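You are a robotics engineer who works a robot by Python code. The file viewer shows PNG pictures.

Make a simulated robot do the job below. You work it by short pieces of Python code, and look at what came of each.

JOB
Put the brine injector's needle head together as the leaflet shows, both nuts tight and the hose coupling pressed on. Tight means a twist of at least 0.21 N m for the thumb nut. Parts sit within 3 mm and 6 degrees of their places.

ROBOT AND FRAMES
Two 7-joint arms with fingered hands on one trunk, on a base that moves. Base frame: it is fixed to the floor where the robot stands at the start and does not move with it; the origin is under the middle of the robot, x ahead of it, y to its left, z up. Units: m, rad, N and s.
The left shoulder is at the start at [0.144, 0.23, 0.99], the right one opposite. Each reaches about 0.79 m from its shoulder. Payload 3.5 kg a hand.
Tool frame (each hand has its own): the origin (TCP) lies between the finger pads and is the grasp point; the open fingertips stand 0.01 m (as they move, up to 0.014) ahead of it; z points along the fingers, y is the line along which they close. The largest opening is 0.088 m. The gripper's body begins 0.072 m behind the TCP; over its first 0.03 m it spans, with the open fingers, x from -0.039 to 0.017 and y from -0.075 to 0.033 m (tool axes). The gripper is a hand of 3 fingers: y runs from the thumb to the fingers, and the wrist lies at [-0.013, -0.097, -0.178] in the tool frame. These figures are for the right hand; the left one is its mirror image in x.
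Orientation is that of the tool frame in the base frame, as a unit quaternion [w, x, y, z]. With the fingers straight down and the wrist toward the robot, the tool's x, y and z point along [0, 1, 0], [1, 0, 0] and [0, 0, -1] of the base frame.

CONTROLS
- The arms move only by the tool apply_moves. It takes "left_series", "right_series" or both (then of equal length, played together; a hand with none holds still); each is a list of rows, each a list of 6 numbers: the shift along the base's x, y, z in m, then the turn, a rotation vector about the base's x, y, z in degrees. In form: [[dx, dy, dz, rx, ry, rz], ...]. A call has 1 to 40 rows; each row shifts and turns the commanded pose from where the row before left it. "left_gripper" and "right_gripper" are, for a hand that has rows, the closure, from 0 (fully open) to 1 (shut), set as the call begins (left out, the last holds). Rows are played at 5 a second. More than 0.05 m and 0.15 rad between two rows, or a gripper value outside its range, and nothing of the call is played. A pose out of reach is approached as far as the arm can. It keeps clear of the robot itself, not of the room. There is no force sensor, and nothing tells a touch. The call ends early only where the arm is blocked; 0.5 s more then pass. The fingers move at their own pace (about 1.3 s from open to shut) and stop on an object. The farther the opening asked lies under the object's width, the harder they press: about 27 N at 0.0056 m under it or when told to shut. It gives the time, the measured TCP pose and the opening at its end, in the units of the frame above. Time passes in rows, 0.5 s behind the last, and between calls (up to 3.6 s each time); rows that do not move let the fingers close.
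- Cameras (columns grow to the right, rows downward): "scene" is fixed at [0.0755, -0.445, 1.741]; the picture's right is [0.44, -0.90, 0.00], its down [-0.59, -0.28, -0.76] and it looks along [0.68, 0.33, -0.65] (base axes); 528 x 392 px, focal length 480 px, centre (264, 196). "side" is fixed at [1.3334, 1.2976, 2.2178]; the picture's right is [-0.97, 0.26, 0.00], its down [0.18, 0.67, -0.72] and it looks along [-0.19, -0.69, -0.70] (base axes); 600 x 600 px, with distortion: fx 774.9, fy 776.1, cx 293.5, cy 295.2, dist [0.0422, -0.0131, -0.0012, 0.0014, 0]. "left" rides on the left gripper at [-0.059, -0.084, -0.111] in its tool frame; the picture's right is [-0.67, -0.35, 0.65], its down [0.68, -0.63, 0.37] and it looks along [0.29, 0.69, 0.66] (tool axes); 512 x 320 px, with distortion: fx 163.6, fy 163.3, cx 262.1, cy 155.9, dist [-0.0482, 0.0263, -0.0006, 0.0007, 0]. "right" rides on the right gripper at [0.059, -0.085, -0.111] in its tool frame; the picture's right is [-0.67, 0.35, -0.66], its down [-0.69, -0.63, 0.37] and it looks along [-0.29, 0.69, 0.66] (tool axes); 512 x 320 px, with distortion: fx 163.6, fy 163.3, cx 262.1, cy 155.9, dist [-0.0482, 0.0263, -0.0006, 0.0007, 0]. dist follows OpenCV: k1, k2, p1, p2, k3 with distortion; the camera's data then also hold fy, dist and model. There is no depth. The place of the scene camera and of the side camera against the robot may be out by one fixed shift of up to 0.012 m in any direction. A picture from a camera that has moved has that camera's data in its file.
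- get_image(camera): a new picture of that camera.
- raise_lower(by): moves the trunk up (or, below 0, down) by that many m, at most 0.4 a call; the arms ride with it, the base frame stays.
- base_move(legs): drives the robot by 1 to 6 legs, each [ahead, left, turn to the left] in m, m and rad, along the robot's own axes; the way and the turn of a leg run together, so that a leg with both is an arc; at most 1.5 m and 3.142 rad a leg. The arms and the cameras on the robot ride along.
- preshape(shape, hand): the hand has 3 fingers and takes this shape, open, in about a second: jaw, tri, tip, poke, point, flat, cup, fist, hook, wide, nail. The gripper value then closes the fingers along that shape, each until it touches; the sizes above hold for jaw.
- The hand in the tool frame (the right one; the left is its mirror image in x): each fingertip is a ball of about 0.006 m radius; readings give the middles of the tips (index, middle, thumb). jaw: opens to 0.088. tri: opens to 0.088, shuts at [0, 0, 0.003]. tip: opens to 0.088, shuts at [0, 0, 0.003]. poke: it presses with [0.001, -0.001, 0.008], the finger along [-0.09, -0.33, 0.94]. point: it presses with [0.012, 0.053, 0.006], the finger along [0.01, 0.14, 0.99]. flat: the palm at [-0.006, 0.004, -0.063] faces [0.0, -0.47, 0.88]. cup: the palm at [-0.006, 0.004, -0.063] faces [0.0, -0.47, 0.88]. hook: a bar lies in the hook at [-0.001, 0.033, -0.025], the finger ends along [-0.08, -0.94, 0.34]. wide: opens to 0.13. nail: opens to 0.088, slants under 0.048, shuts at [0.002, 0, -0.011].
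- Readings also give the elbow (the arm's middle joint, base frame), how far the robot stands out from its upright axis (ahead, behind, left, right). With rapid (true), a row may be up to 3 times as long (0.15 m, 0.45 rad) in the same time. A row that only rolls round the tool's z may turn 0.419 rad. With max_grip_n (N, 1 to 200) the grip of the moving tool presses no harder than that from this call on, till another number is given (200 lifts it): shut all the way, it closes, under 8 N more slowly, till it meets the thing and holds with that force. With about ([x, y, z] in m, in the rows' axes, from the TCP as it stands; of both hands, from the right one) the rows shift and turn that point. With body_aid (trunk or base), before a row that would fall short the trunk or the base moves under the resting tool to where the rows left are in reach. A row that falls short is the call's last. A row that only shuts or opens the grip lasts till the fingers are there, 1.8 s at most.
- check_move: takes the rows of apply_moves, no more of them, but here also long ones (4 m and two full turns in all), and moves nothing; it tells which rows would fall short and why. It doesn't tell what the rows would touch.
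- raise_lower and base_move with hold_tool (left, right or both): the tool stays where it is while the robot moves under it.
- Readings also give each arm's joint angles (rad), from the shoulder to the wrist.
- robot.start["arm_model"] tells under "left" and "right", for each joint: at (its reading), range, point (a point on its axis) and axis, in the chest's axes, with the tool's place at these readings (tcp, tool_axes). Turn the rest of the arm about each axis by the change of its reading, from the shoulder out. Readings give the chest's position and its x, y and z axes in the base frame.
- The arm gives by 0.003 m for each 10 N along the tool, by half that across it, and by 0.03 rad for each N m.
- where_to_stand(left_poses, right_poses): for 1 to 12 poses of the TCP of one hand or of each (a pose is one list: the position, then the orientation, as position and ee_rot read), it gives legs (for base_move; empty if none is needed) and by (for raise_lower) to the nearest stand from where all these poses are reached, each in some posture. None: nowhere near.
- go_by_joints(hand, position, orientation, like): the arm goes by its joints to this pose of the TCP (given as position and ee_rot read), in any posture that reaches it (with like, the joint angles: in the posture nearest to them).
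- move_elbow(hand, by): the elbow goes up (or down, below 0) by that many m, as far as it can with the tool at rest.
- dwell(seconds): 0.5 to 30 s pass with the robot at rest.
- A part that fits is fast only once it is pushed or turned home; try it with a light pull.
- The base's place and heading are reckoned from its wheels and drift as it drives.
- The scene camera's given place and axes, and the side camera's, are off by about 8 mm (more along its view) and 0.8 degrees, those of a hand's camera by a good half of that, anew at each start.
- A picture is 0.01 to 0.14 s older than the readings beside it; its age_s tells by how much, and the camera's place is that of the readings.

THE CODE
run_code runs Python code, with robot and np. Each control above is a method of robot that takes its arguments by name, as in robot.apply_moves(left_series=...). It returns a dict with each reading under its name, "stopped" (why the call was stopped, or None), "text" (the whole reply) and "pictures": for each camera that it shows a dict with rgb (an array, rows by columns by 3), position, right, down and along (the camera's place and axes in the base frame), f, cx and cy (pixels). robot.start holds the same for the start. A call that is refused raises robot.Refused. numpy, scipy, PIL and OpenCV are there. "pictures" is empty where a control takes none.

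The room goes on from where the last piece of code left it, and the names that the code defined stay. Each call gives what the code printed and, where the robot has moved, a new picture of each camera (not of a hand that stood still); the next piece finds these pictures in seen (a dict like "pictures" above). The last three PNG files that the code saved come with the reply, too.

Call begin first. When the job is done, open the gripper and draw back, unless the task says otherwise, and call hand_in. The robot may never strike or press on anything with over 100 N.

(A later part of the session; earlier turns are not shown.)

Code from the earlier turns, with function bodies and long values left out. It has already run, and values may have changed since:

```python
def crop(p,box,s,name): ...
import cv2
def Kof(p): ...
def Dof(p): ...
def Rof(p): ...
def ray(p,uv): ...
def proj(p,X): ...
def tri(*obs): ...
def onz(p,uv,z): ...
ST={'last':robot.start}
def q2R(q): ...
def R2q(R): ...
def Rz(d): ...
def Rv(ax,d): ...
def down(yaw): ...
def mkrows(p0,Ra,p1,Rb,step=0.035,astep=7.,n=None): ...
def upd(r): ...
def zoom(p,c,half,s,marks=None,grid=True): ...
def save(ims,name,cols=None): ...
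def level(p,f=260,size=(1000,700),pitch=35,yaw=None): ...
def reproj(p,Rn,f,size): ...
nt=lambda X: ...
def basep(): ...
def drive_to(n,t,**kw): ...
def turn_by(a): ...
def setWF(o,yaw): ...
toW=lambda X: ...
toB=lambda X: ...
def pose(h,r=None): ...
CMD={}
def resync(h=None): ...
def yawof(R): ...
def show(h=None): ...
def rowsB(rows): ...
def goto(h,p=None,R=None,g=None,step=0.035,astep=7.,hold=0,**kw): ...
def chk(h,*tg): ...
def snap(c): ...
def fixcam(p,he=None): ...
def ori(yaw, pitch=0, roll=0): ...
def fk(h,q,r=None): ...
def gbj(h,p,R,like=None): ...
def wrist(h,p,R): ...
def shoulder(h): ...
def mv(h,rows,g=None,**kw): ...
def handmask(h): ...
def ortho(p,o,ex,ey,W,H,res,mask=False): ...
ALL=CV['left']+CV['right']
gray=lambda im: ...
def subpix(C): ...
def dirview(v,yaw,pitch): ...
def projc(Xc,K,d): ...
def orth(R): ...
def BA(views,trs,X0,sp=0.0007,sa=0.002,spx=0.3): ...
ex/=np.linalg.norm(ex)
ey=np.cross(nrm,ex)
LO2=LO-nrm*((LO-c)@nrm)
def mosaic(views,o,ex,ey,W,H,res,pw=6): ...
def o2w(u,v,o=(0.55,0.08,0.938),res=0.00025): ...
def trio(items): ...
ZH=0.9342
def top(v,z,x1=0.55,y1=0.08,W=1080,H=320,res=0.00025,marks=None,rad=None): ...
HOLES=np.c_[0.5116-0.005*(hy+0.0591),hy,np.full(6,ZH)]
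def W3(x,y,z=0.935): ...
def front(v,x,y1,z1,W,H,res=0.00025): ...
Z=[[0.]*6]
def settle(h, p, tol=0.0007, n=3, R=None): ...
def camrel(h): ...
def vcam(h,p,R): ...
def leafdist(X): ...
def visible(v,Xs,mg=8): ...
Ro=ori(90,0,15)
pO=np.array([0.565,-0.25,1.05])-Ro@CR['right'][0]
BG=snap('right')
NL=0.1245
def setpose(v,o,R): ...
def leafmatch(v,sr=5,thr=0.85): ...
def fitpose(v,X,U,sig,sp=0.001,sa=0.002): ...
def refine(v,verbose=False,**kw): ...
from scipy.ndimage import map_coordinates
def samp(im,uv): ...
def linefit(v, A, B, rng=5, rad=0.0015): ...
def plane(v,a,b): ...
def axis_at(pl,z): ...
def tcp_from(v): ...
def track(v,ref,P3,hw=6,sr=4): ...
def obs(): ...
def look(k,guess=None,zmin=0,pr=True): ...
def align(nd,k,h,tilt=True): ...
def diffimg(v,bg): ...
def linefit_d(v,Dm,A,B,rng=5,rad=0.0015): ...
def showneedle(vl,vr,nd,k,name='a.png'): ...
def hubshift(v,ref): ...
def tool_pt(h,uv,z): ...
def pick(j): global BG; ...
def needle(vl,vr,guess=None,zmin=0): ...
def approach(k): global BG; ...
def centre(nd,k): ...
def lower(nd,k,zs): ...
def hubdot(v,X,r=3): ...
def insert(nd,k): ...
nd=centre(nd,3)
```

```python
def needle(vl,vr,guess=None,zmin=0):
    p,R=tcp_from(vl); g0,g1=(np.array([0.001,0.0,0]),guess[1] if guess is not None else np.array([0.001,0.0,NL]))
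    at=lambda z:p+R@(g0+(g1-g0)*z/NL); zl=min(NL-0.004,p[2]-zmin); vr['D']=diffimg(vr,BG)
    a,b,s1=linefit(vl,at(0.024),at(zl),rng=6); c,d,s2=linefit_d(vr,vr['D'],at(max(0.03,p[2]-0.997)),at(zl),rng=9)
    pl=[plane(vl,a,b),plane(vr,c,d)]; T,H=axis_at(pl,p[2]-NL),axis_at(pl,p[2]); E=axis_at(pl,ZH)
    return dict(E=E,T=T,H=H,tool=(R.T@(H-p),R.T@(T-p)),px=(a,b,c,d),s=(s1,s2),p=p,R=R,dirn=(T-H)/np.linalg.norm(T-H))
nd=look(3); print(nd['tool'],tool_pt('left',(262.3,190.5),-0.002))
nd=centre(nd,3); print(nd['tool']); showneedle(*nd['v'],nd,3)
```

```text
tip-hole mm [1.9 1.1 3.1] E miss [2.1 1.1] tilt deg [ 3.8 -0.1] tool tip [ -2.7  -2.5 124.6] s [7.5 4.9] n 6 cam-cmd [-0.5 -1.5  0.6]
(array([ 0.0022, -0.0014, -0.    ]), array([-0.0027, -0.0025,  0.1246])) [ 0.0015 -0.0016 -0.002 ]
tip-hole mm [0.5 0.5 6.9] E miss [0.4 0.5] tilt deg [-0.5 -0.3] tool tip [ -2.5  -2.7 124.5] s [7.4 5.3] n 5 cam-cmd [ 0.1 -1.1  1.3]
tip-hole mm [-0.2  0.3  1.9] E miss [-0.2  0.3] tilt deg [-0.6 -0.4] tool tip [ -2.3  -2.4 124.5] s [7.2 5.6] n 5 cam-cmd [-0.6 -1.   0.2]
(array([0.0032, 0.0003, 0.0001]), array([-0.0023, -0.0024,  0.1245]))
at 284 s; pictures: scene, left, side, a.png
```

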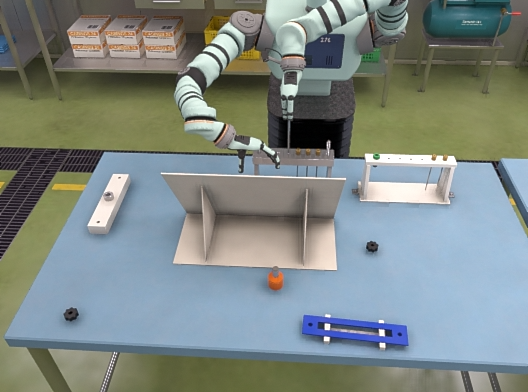

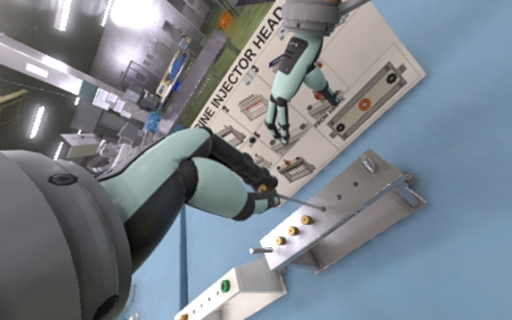

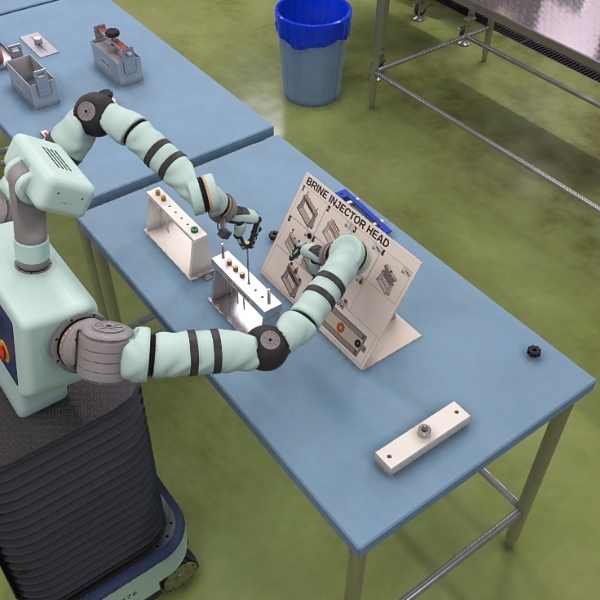

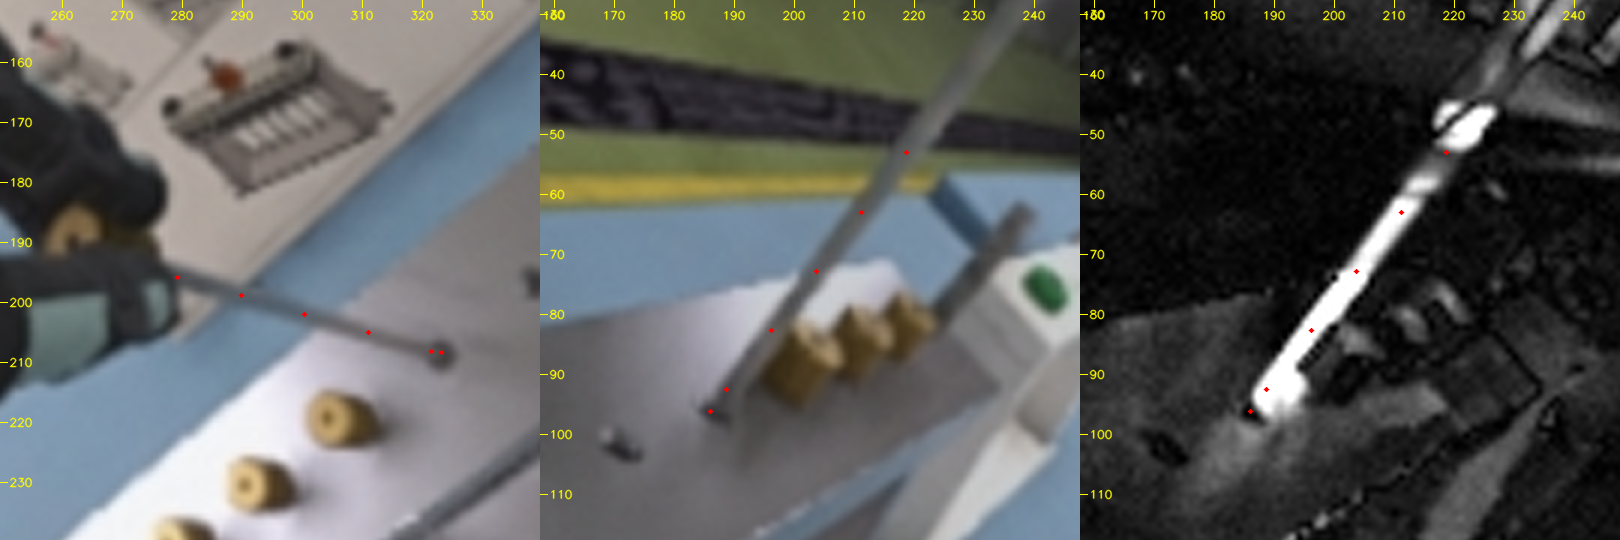

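```python
nd=look(3,nd['tool'])
save(insert(nd,3),'c.png')
save(pick(4),'b.png'); nd=approach(4); nd=centre(nd,4); showneedle(*nd['v'],nd,4); print(nd['tool'])
```

```text
tip-hole mm [-0.1  0.3  1.9] E miss [-0.2  0.3] tilt deg [-0.6 -0.4] tool tip [ -2.3  -2.4 124.5] s [7.2 5.6] n 5 cam-cmd [-0.6 -1.   0.2]
tip-hole mm [-0.5 -0.3 -1.3] E miss [-0.5 -0.3] tilt deg [-0.3 -0.1] tool tip [ -2.3  -2.6 124.5] s [7.2 5.7] n 6 cam-cmd [-0.8 -1.4  0.4]
hs [-0.07 -0.09  1.  ]
tip-hole mm [-0.4  0.  -7.2] E miss [-0.4  0. ] tilt deg [-0.1 -0. ] tool tip [ -2.4  -2.4 124.5] s [7.5 5.4] n 6 cam-cmd [-1.  -1.1  0.1]
hs [-0.05 -0.05  1.  ]
 z 1.0408 hub-hole [0.1 0.4] hubshift [-0.07 -0.09  1.  ] w 0.0
 z 1.0136 hub-hole [-0.5  0.2] hubshift [-0.2   0.02  0.99] w 0.0002
 z 0.9867 hub-hole [0.5 0.7] hubshift [-0.66  0.76  0.96] w 0.0021
 z 0.9553 hub-hole [-0.   0.3] hubshift [-0.49  0.08  0.92] w 0.0018
 z 0.9464 hub-hole [0.3 0.3] hubshift [-0.18  0.28  0.96] w 0.0018
hub in tool mm [ 0.7  1.1 -2.3]
0.0061 [[-0.0072, 0.0069, 0.0033], [0.0072, 0.0081, 0.004], [-0.0002, -0.0103, 0.0028]]
w 0.0066
tip-hole mm [-1.5 -2.3 20.7] E miss [-1.6 -2.5] tilt deg [-0.5 -0.7] tool tip [ -0.7  -1.9 124.5] s [6.8 4.7] n 5 cam-cmd [ 0.3 -2.   0.7]
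tip-hole mm [-2.2 -0.6  6.5] E miss [-2.2 -0.7] tilt deg [-0.5 -0.4] tool tip [ -1.3  -3.  124.5] s [7.1 4.4] n 4 cam-cmd [-0.6 -1.8  1.2]
tip-hole mm [-0.1 -0.3  2.5] E miss [-0.1 -0.3] tilt deg [-0.9 -0.7] tool tip [ -1.3  -3.2 124.5] s [6.9 4.5] n 5 cam-cmd [-0.7 -2.1  0.7]
(array([ 0.0018, -0.0001,  0.    ]), array([-0.0013, -0.0032,  0.1245]))
at 317 s; pictures: scene, left, side, c.png, b.png, a.png
```

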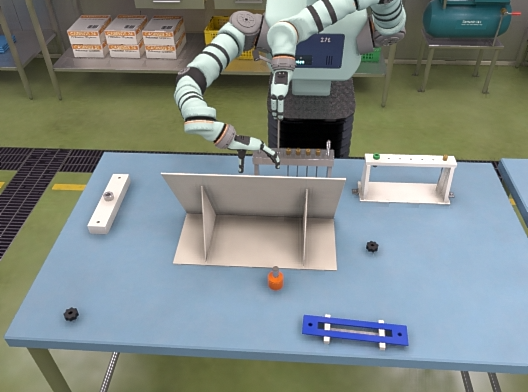

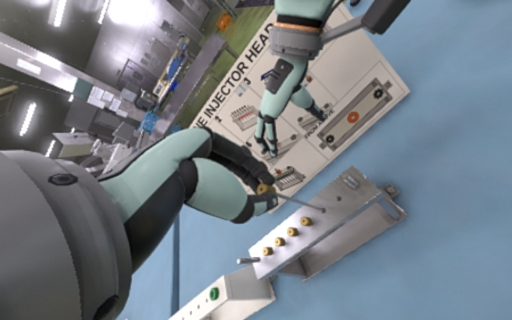

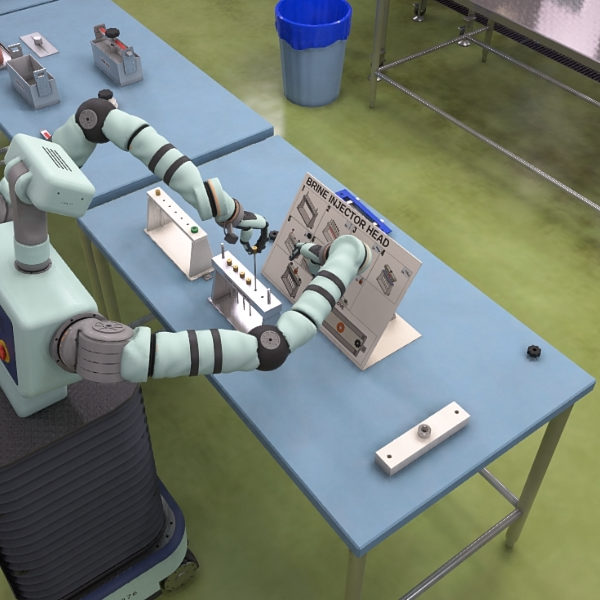

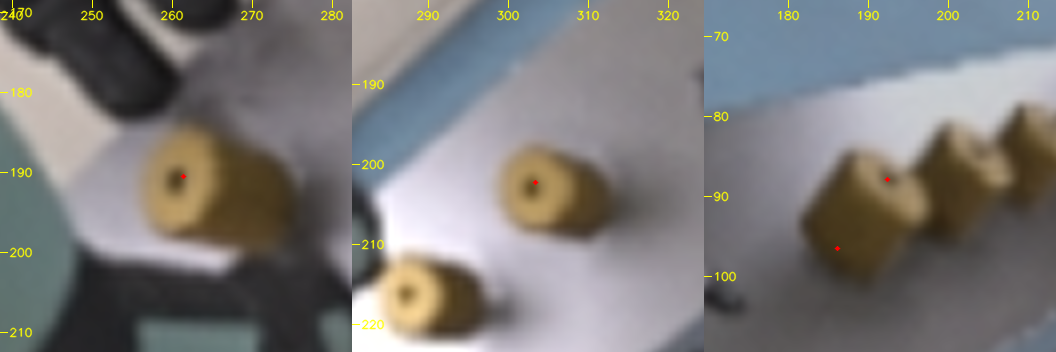

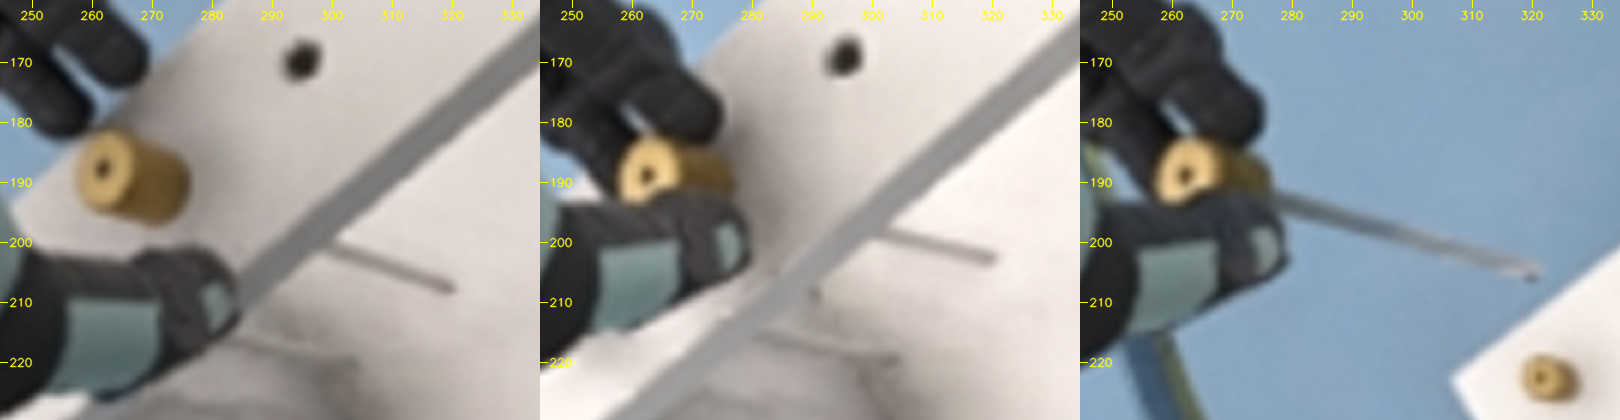

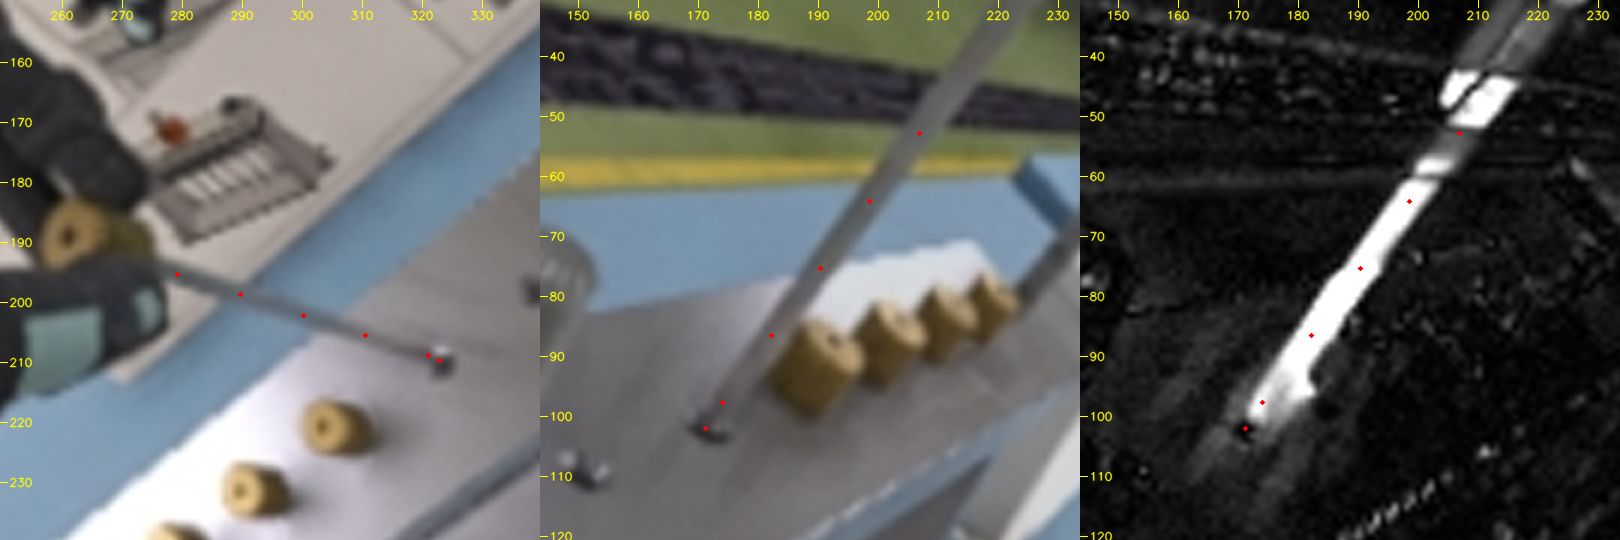

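```python
nd=look(4,nd['tool'])
save(insert(nd,4),'c.png')
save(pick(5),'b.png'); nd=approach(5); nd=centre(nd,5); showneedle(*nd['v'],nd,5); print(nd['tool'])
```

```text
tip-hole mm [ 0.2 -0.2  2.5] E miss [ 0.2 -0.3] tilt deg [-0.9 -0.8] tool tip [ -1.2  -2.9 124.5] s [7.4 4.1] n 5 cam-cmd [-0.7 -2.2  0.7]
tip-hole mm [ 0.  -0.1 -0.6] E miss [ 0. -0.] tilt deg [-0.8 -0.6] tool tip [ -1.4  -3.1 124.5] s [7.4 4.1] n 6 cam-cmd [-0.3 -1.9  1.6]
hs [-0.05 -0.09  1.  ]
tip-hole mm [-0.3  0.2 -7.2] E miss [-0.1  0.2] tilt deg [-1.2 -0.1] tool tip [ -0.2  -3.5 124.5] s [6.8 4.3] n 5 cam-cmd [-0.2 -2.7  1.4]
hs [-0.04 -0.23  0.99]
 z 1.0398 hub-hole [0.4 0.6] hubshift [-0.11 -0.03  0.99] w 0.0081
 z 1.0143 hub-hole [1.5 0.6] hubshift [-0.09 -0.06  1.  ] w 0.0081
 z 0.9855 hub-hole [ 0.6 -0.3] hubshift [-0.11  0.    0.99] w 0.0081
 z 0.9548 hub-hole [-0.2  0. ] hubshift [0.3  0.05 0.95] w 0.0064
 z 0.9464 hub-hole [0.  0.8] hubshift [0.27 0.14 0.94] w 0.0064
hub in tool mm [ 1.  -0.2 -1. ]
0.0048 [[-0.0078, 0.0061, 0.0038], [0.0073, 0.0096, 0.0034], [-0.0004, -0.0104, 0.003]]
w 0.0061
tip-hole mm [-3.8  1.7 19.9] E miss [-4.6  2.1] tilt deg [-2.3  1. ] tool tip [  3.8  -3.8 124.5] s [6.7 3.6] n 5 cam-cmd [ 0.1 -2.  -0.1]
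tip-hole mm [ 1.1 -0.1  6.8] E miss [ 1.2 -0. ] tilt deg [0.2 0.1] tool tip [  5.2  -3.4 124.4] s [5.9 3.1] n 6 cam-cmd [ 0.5 -3.2  0.6]
tip-hole mm [0.4 1.  2.5] E miss [0.4 1.1] tilt deg [0.6 0.5] tool tip [  5.3  -2.8 124.4] s [6.2 2.8] n 6 cam-cmd [ 0.9 -2.6  0.2]
tip-hole mm [1.  0.3 3.2] E miss [1.  0.3] tilt deg [1.1 0.6] tool tip [  5.4  -1.5 124.5] s [6.4 3. ] n 6 cam-cmd [ 0.4 -2.6  0.3]
tip-hole mm [ 0.9 -0.1  3.5] E miss [ 0.9 -0.1] tilt deg [-0.2 -0.1] tool tip [  5.1  -1.7 124.4] s [5.6 3. ] n 3 cam-cmd [ 1.6 -2.6  0.7]
tip-hole mm [0.2 0.1 1.8] E miss [0.2 0.1] tilt deg [0.2 0.2] tool tip [  5.6  -1.2 124.4] s [5.9 2.9] n 5 cam-cmd [ 1.  -3.  -0.5]
(array([ 0.0019,  0.001 , -0.    ]), array([ 0.0056, -0.0012,  0.1244]))
at 354 s; pictures: scene, left, side, c.png, b.png, a.png
```

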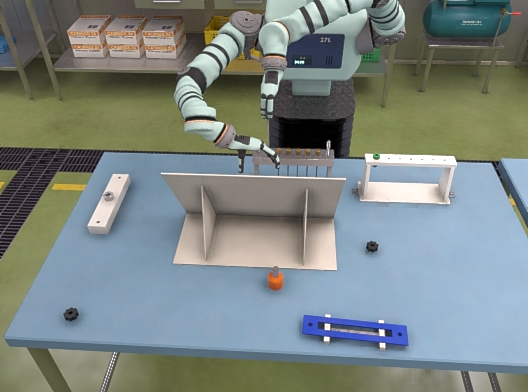

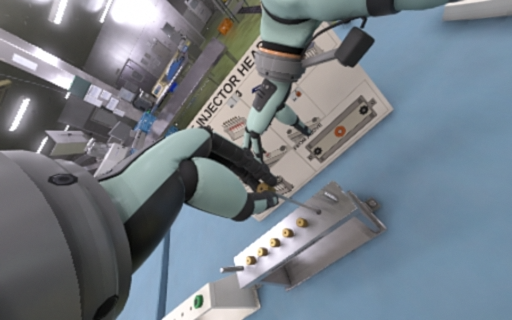

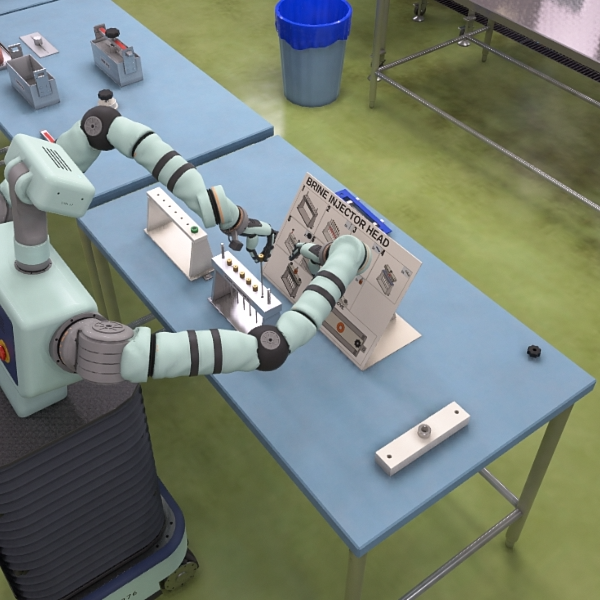

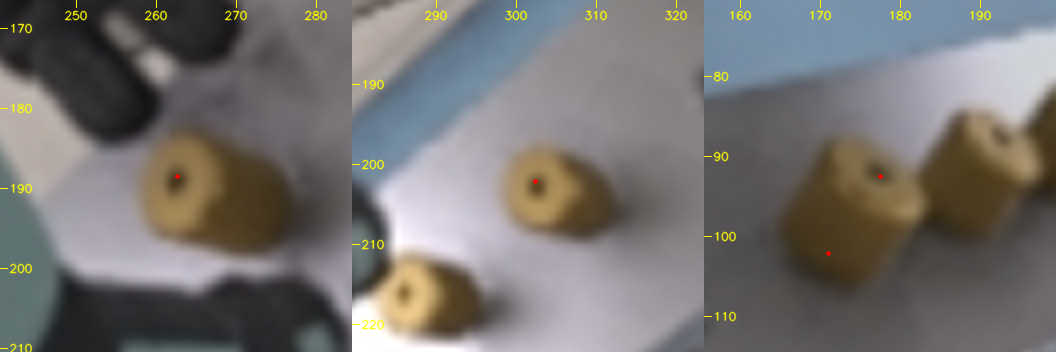

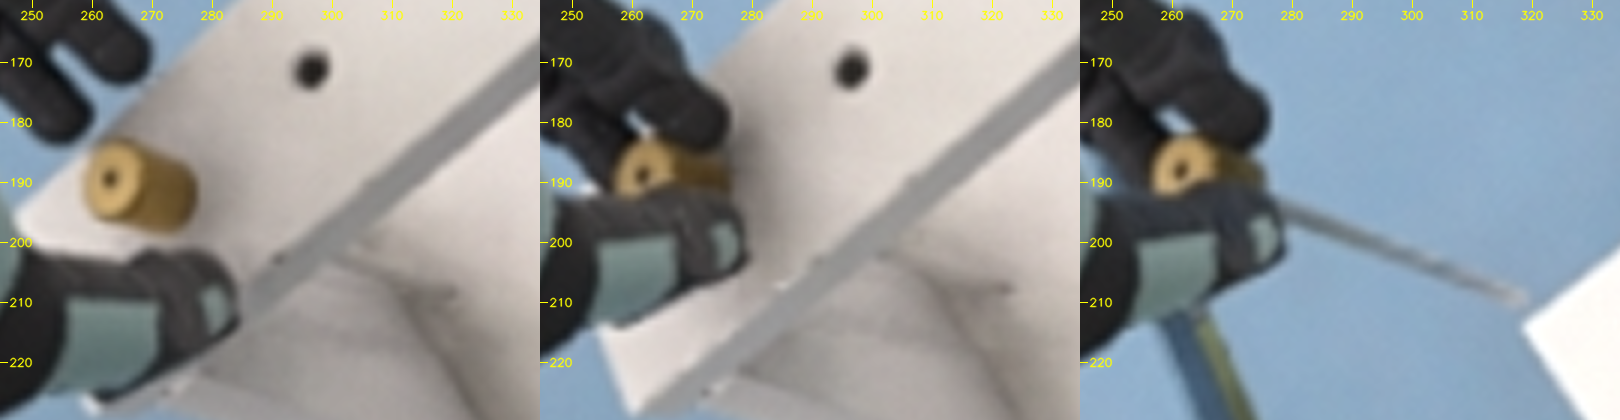

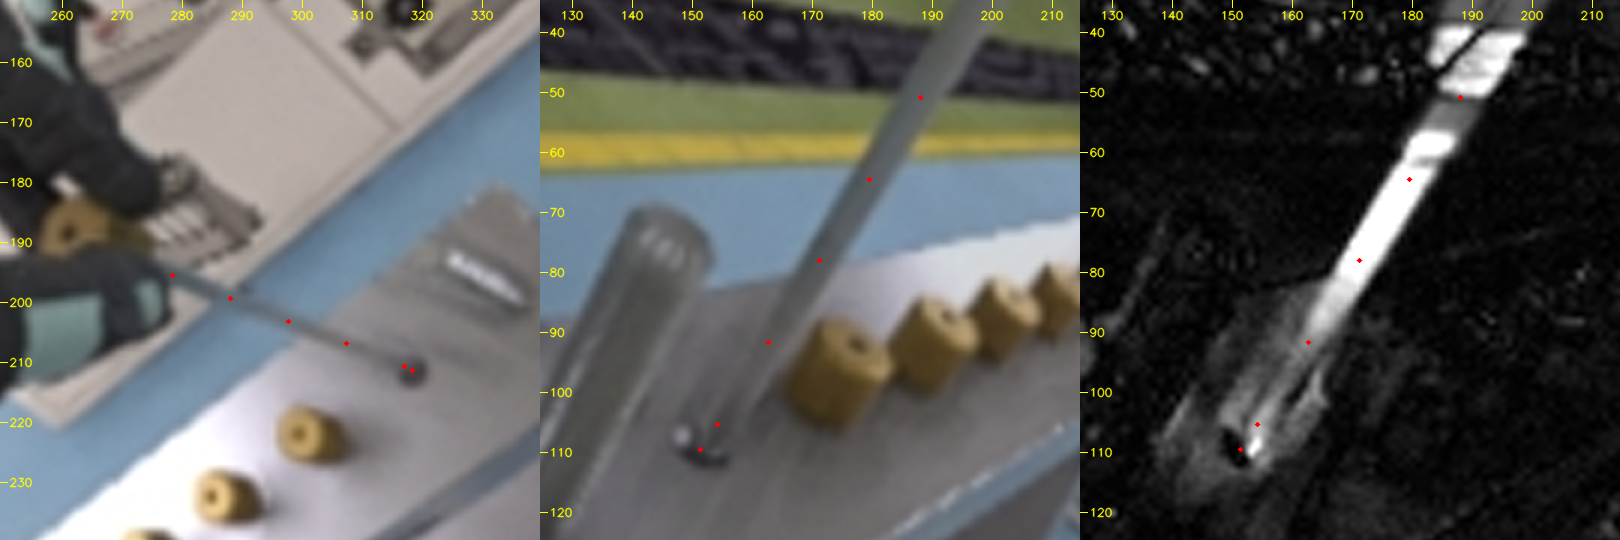

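```python
nd=look(5,nd['tool'])
save(insert(nd,5),'c.png')
goto('left',[0.48,-0.04,1.06],down(0),g=0,hold=2); v=refine(snap('left'),True); vr=obs()
HT=HOLES+[0,0,0.014]
save([top(v,ZH+0.014,marks=HT,rad=0.006),zoom(vr,(170,110),(110,70),5,proj(vr,HT))],'a.png',1)
```

```text
tip-hole mm [0.3 0.1 1.8] E miss [0.3 0.1] tilt deg [0.3 0.2] tool tip [  5.6  -1.1 124.4] s [5.8 2.6] n 5 cam-cmd [ 1.  -3.  -0.5]
tip-hole mm [-1.6 -0.7 -0.8] E miss [-1.6 -0.7] tilt deg [0.4 0.4] tool tip [  5.1  -1.9 124.4] s [5.9 2.6] n 5 cam-cmd [ 0.2 -3.1  0.1]
hs [0.17 0.09 0.94]
tip-hole mm [-0.5  0.  -6.5] E miss [-0.5  0. ] tilt deg [-0.1  0.3] tool tip [  5.2  -2.5 124.4] s [6.2 2.4] n 5 cam-cmd [ 1.2 -2.9  0.6]
hs [0.01 0.01 1.  ]
 z 1.0396 hub-hole [ 0.3 -0.5] hubshift [ 0.11 -0.6   0.95] w 0.0082
 z 1.0154 hub-hole [ 0.  -1.3] hubshift [ 0.13 -0.65  0.95] w 0.0063
 z 0.9857 hub-hole [ 0.1 -0. ] hubshift [-0.22 -0.43  0.95] w 0.0069
 z 0.9533 hub-hole [-0.  -0.4] hubshift [-0.21 -0.27  0.95] w 0.0057
 z 0.9475 hub-hole [-0. -0.] hubshift [-0.16 -0.24  0.97] w 0.0057
left 22 d [-0.2996 -0.4767 -0.4988 -0.091  -0.2438  0.9545] res 0.08
at 366 s; pictures: scene, left, side, c.png, a.png
```

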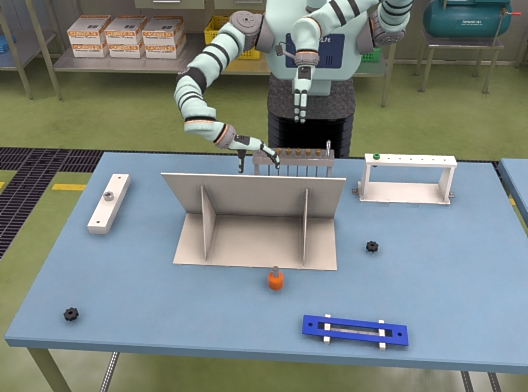

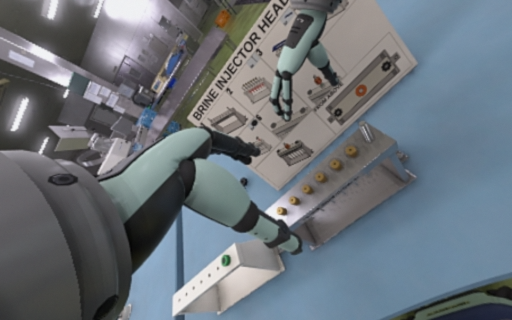

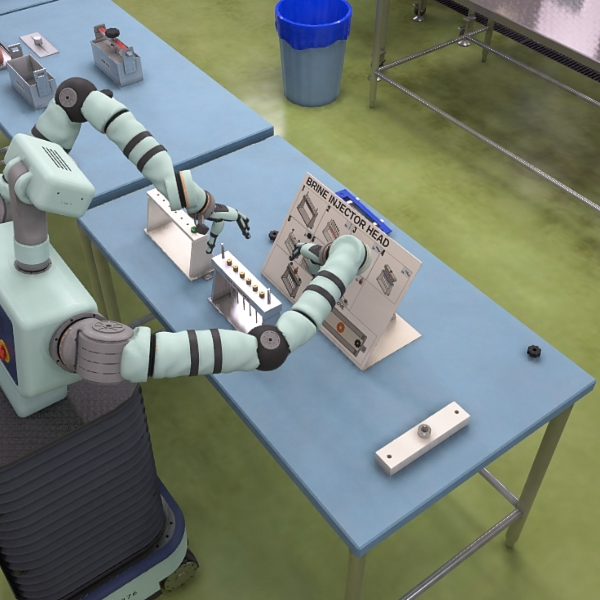

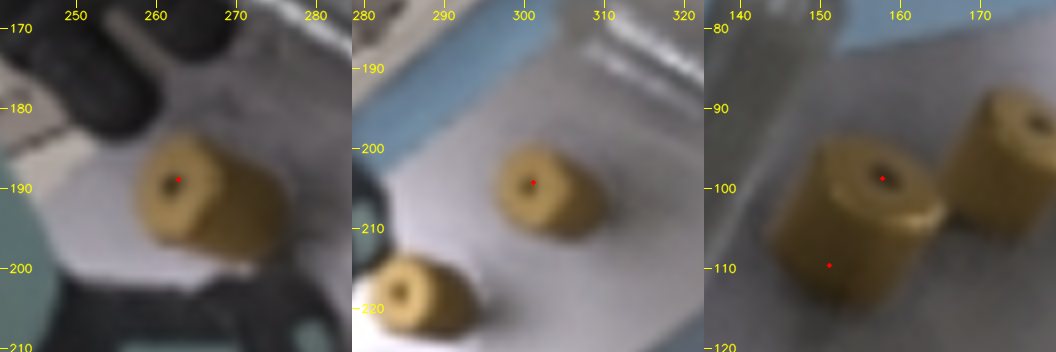

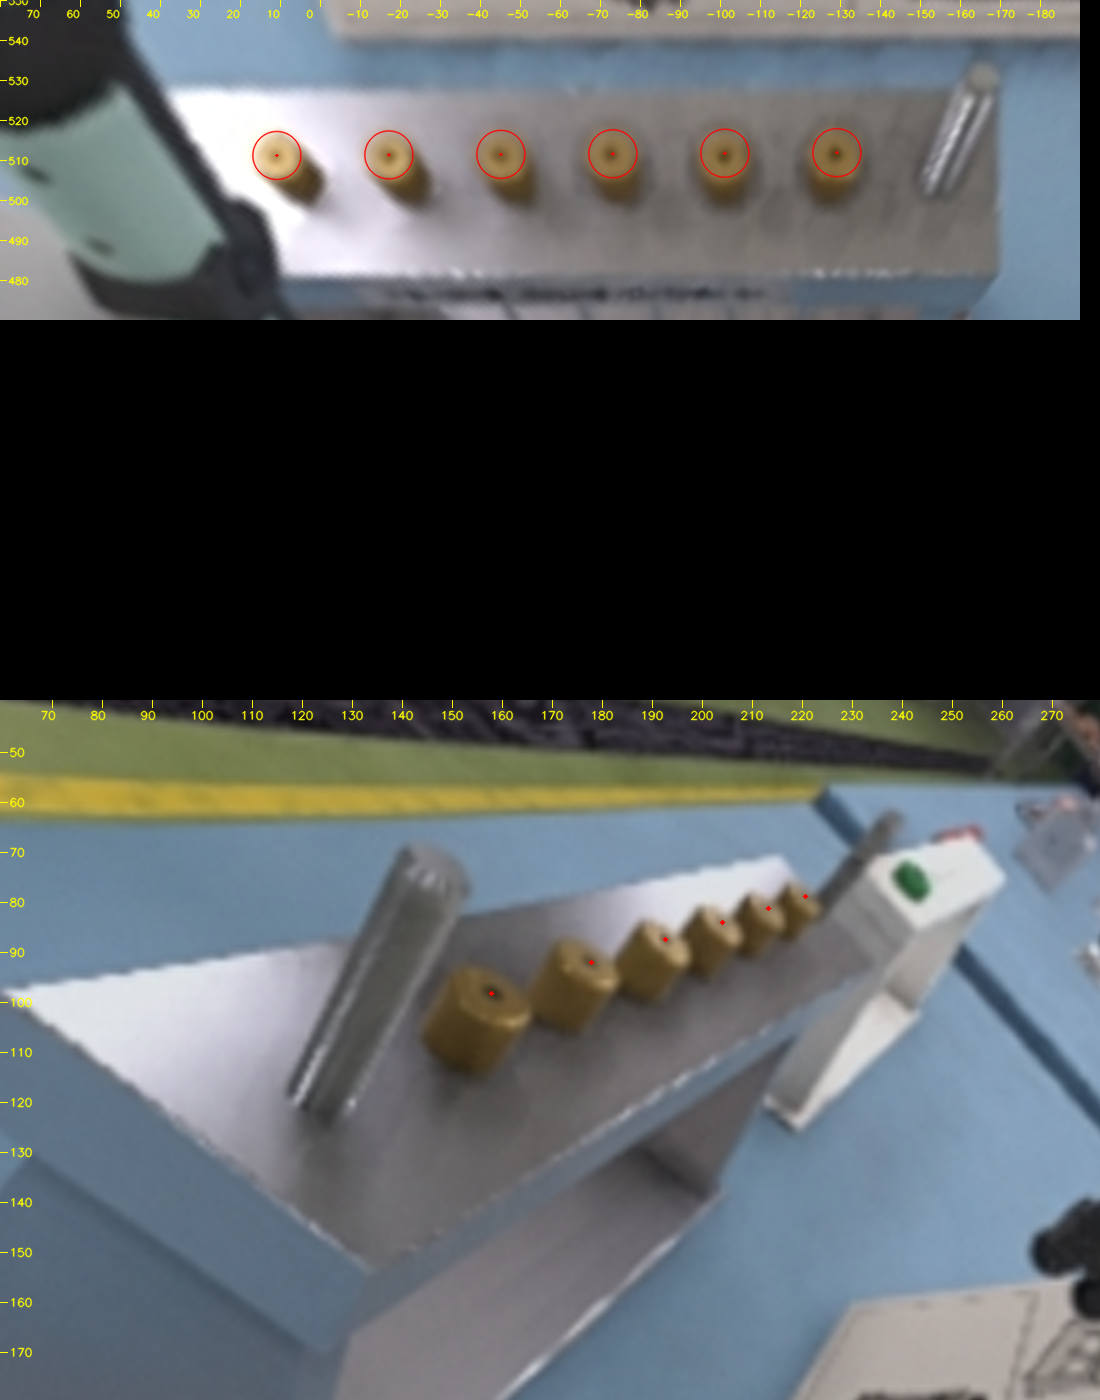

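```python
goto('left',[0.47,0.22,1.12],down(0))
goto('right',pO+[0,-0.03,0.10],Ro); goto('right',[0.50,-0.28,1.12],down(0),hold=1); show()
S2,D2=dict(robot.get_image(camera='scene')['pictures']['scene']),dict(robot.get_image(camera='side')['pictures']['side'])
save([zoom(S2,(310,220),(170,100),4.5)],'a.png'); save([zoom(D2,(300,270),(160,110),4.5)],'b.png')
lc=lambda u,v:LO2+(u*ex+v*ey)/3000
LC=dict(TL=lc(32,48),TR=lc(1297,48),BL=lc(38,947),BR=lc(1293,947)); print(LC)
```

```text
left p [0.4722 0.2166 1.1209] err mm [ 2.2 -3.4  0.9] z [-0.0044 -0.0005 -1.    ] yaw -0.12 w 0.0871 q [ 2.61  1.49 -2.01  2.15  1.99 -1.35  1.52] elb [0.19 0.45 1.31]
right p [ 0.4998 -0.2813  1.1195] err mm [-0.2 -1.3 -0.5] z [-0.0005  0.0044 -1.    ] yaw -0.21 w 0.0878 q [ 1.59  1.56 -0.87  2.02  2.02 -1.75  1.44] elb [ 0.22 -0.5   1.21]
{'TL': array([0.7825, 0.0626, 1.0651]), 'TR': array([ 0.7838, -0.359 ,  1.0651]), 'BL': array([0.6319, 0.0601, 0.806 ]), 'BR': array([ 0.6332, -0.3582,  0.806 ])}
at 374 s; pictures: scene, right, left, side, a.png, b.png
```

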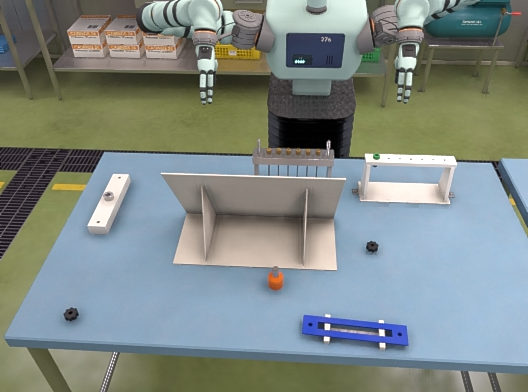

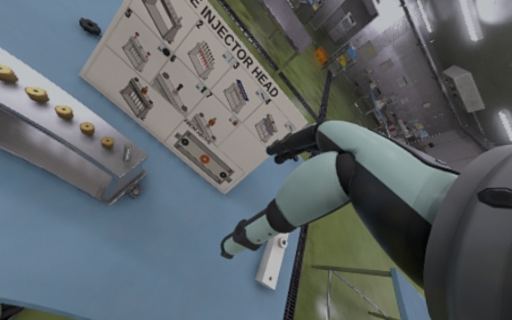

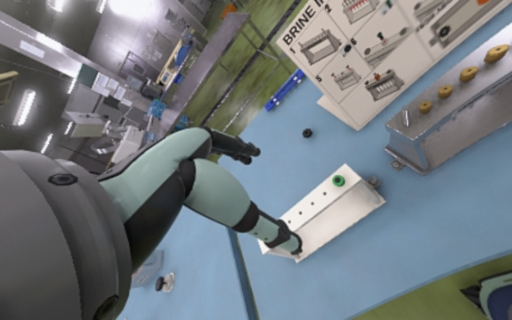

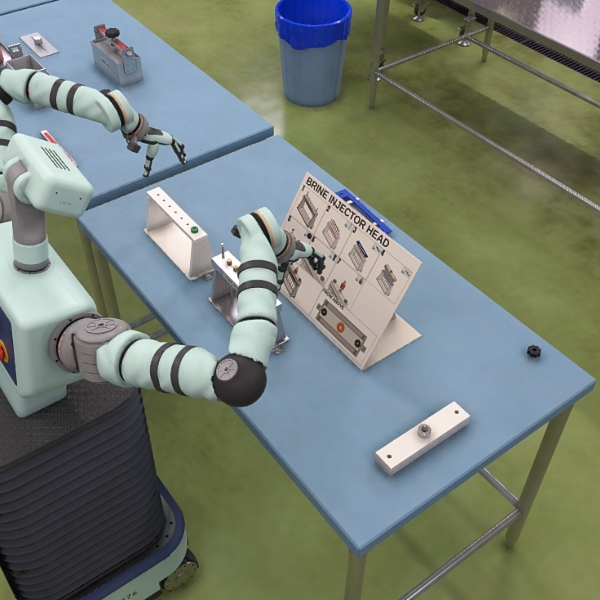

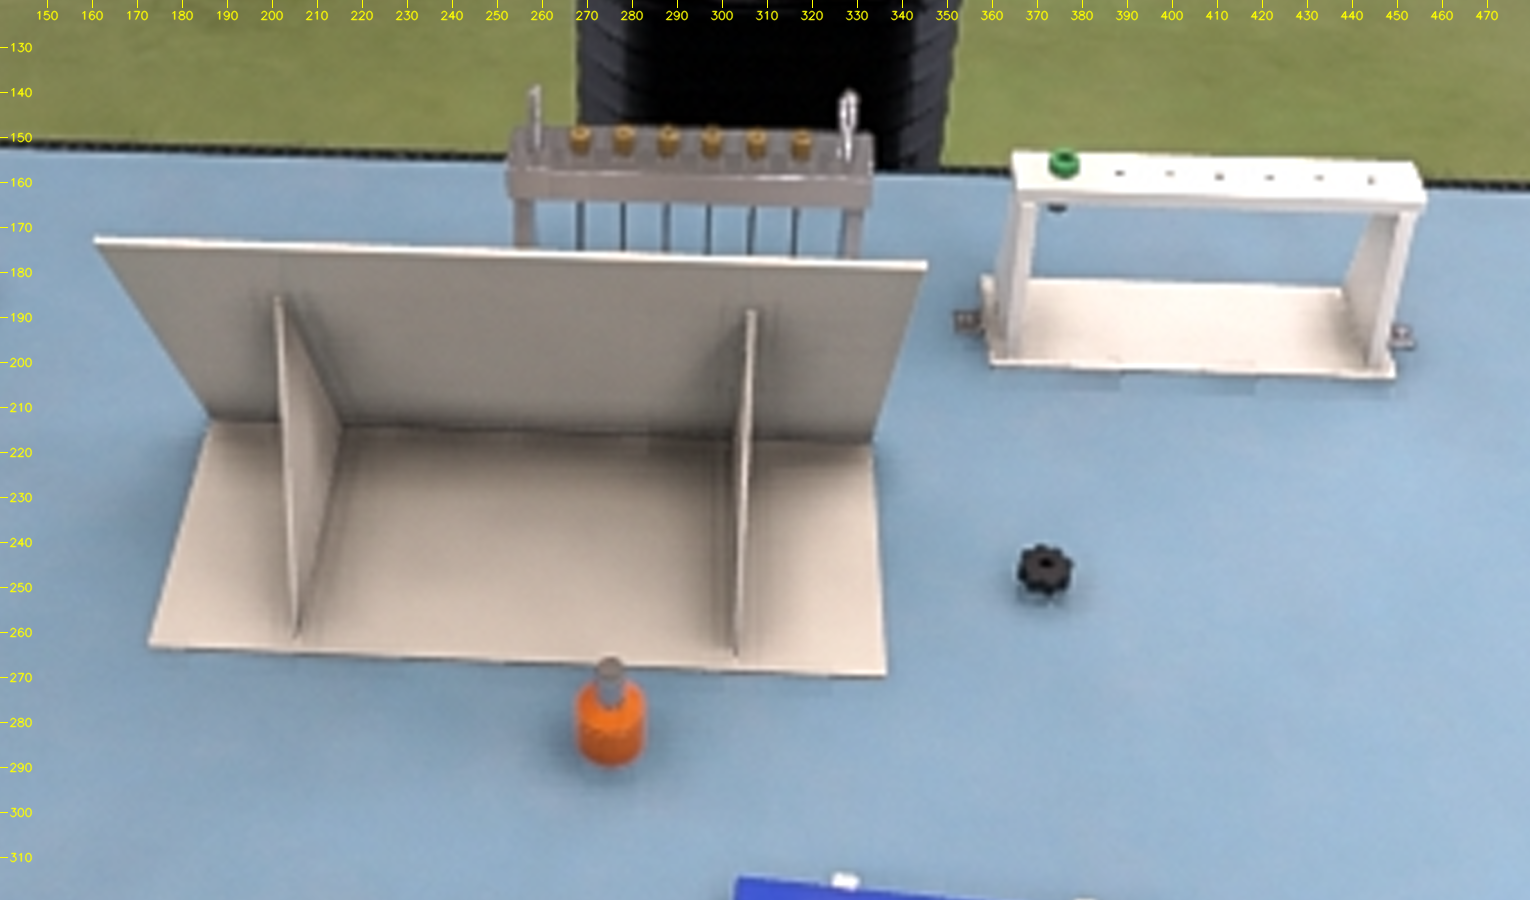

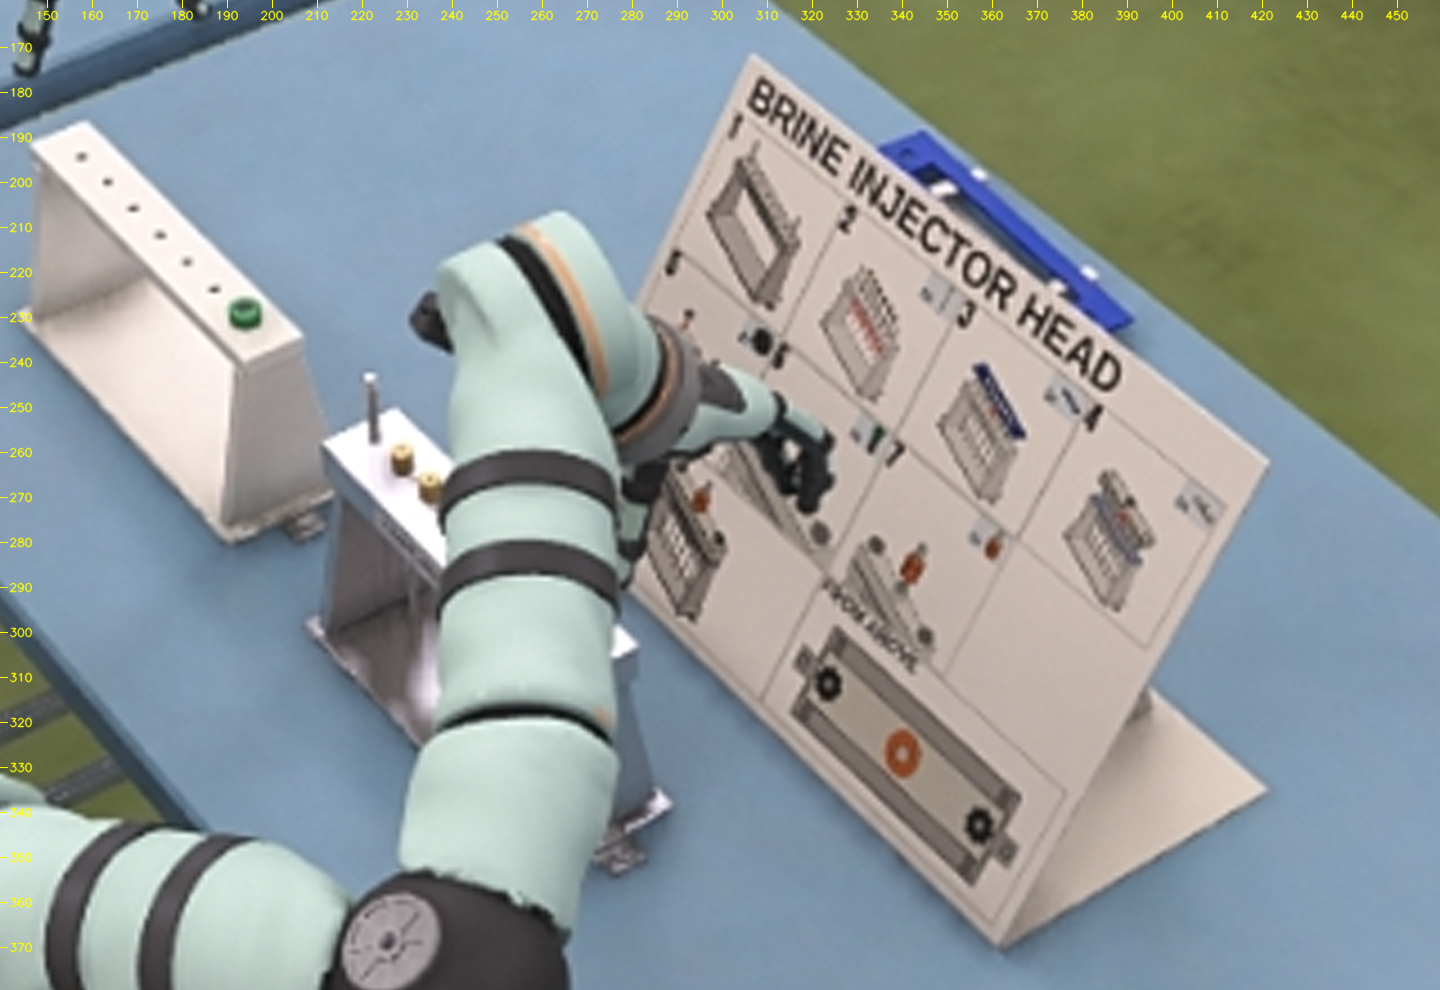

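```python
STUD=np.array([[0.5111,0.0389,0.9782],[0.5121,-0.1571,0.9782]]); GREEN=np.array([0.5105,0.1764,0.9371])
# nut1 from the calibration views
N1g=np.array([0.742,0.157,0.817]); ob=[]
for k in (0,1,2,3,4,9,11,12,13):
    v=ALL[k]; u=proj(v,N1g); a,b=int(u[0]),int(u[1]); g=gray(v['rgb'])[b-10:b+11,a-10:a+11]; w=np.clip(np.percentile(g,80)*0.55-g,0,None)>0; yy,xx=np.nonzero(w); ob.append((v,(xx.mean()+a-10,yy.mean()+b-10)))
N1c,e=tri(*ob); print('nut1 centre',N1c,e)
def pnp(c,X,U):
    ok,rv,tv=cv2.solvePnP(np.array(X),np.array(U,float),Kof(c),Dof(c),flags=cv2.SOLVEPNP_SQPNP); rv,tv=cv2.solvePnPRefineLM(np.array(X),np.array(U,float),Kof(c),Dof(c),rv,tv)
    R=cv2.Rodrigues(rv)[0]; c=dict(c); setpose(c,-R.T@tv.ravel(),R); print(np.abs(proj(c,X)-U).max(1).round(1),c['position']); return c
RH6=np.array([0.5104,0.3688,0.927])
SW=pnp(S2,[STUD[0],STUD[1],HT[0],HT[5],GREEN,RH6,LC['TL'],LC['TR'],N1c],[(328.3,140.5),(258.3,139.3),(317.7,150),(268.5,149),(376.3,154.5),(444.3,159.5),(345.3,177.6),(160.7,172.4),(371.8,246.3)])
DW=pnp(D2,[STUD[0],HT[0],GREEN,RH6,LC['TL'],LC['TR'],LC['BR'],LC['BL'],STUD[1]],[(221.8,243.3),(228.8,259.8),(194,227.6),(157.7,194.3),(306.3,171.5),(421.3,262),(361.7,369.5),(260.5,271.5),(268.3,288.8)])
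MAP={}
for k,(a,b) in {'nut2':((71,314),(534,351)),'inlet':((108.5,193),(424,428.5)),'tabFL':((104,151),(360,549)),'tabNL':((5,338),(596,380)),'leafbaseR':((172.7,262.7),(421.3,335)),'gasketL':((407,325.7),(344.5,188.3))}.items():
    X,e=tri((SW,a),(DW,b)); MAP[k]=X; print(k,X,e)
ZT=0.802
for k,uv in {'coupl_base':(275.3,283),'leafbaseL':(336.3,269.3),'near':(528,361),'FR':(490,162)}.items(): MAP[k]=onz(SW,uv,ZT); print(k,MAP[k])
save([zoom(S2,(355,330),(65,25),10),zoom(S2,(110,205),(65,40),10)],'a.png',1)
```

```text
nut1 centre [0.7462 0.1568 0.8101] [0.0011, 0.0093, 0.0014, 0.0023, 0.0019, 0.0124, 0.0012, 0.001, 0.0002]
[0.8 0.3 0.2 0.4 0.2 0.4 0.2 0.1 0.4] [ 1.636  -0.0503  1.7394]
[0.6 0.4 0.3 0.2 0.5 0.4 0.7 0.3 0.3] [-0.1911 -1.2213  2.2003]
nut2 [ 1.0018 -0.5588  0.8098] [0.0013, 0.0013]
inlet [ 0.6123 -0.588   0.847 ] [0.0004, 0.0004]
tabFL [ 0.3447 -0.7016  0.8013] [0.0015, 0.0015]
tabNL [ 1.063  -0.6949  0.7927] [0.0009, 0.0009]
leafbaseR [ 0.8257 -0.3583  0.8018] [0.0009, 0.0009]
gasketL [1.0155 0.1951 0.8391] [0.0091, 0.0091]
coupl_base [ 0.8777 -0.0904  0.802 ]
leafbaseL [0.825  0.0617 0.802 ]
near [1.0562 0.4552 0.802 ]
FR [0.3449 0.5748 0.802 ]
at 374 s; pictures: a.png
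```

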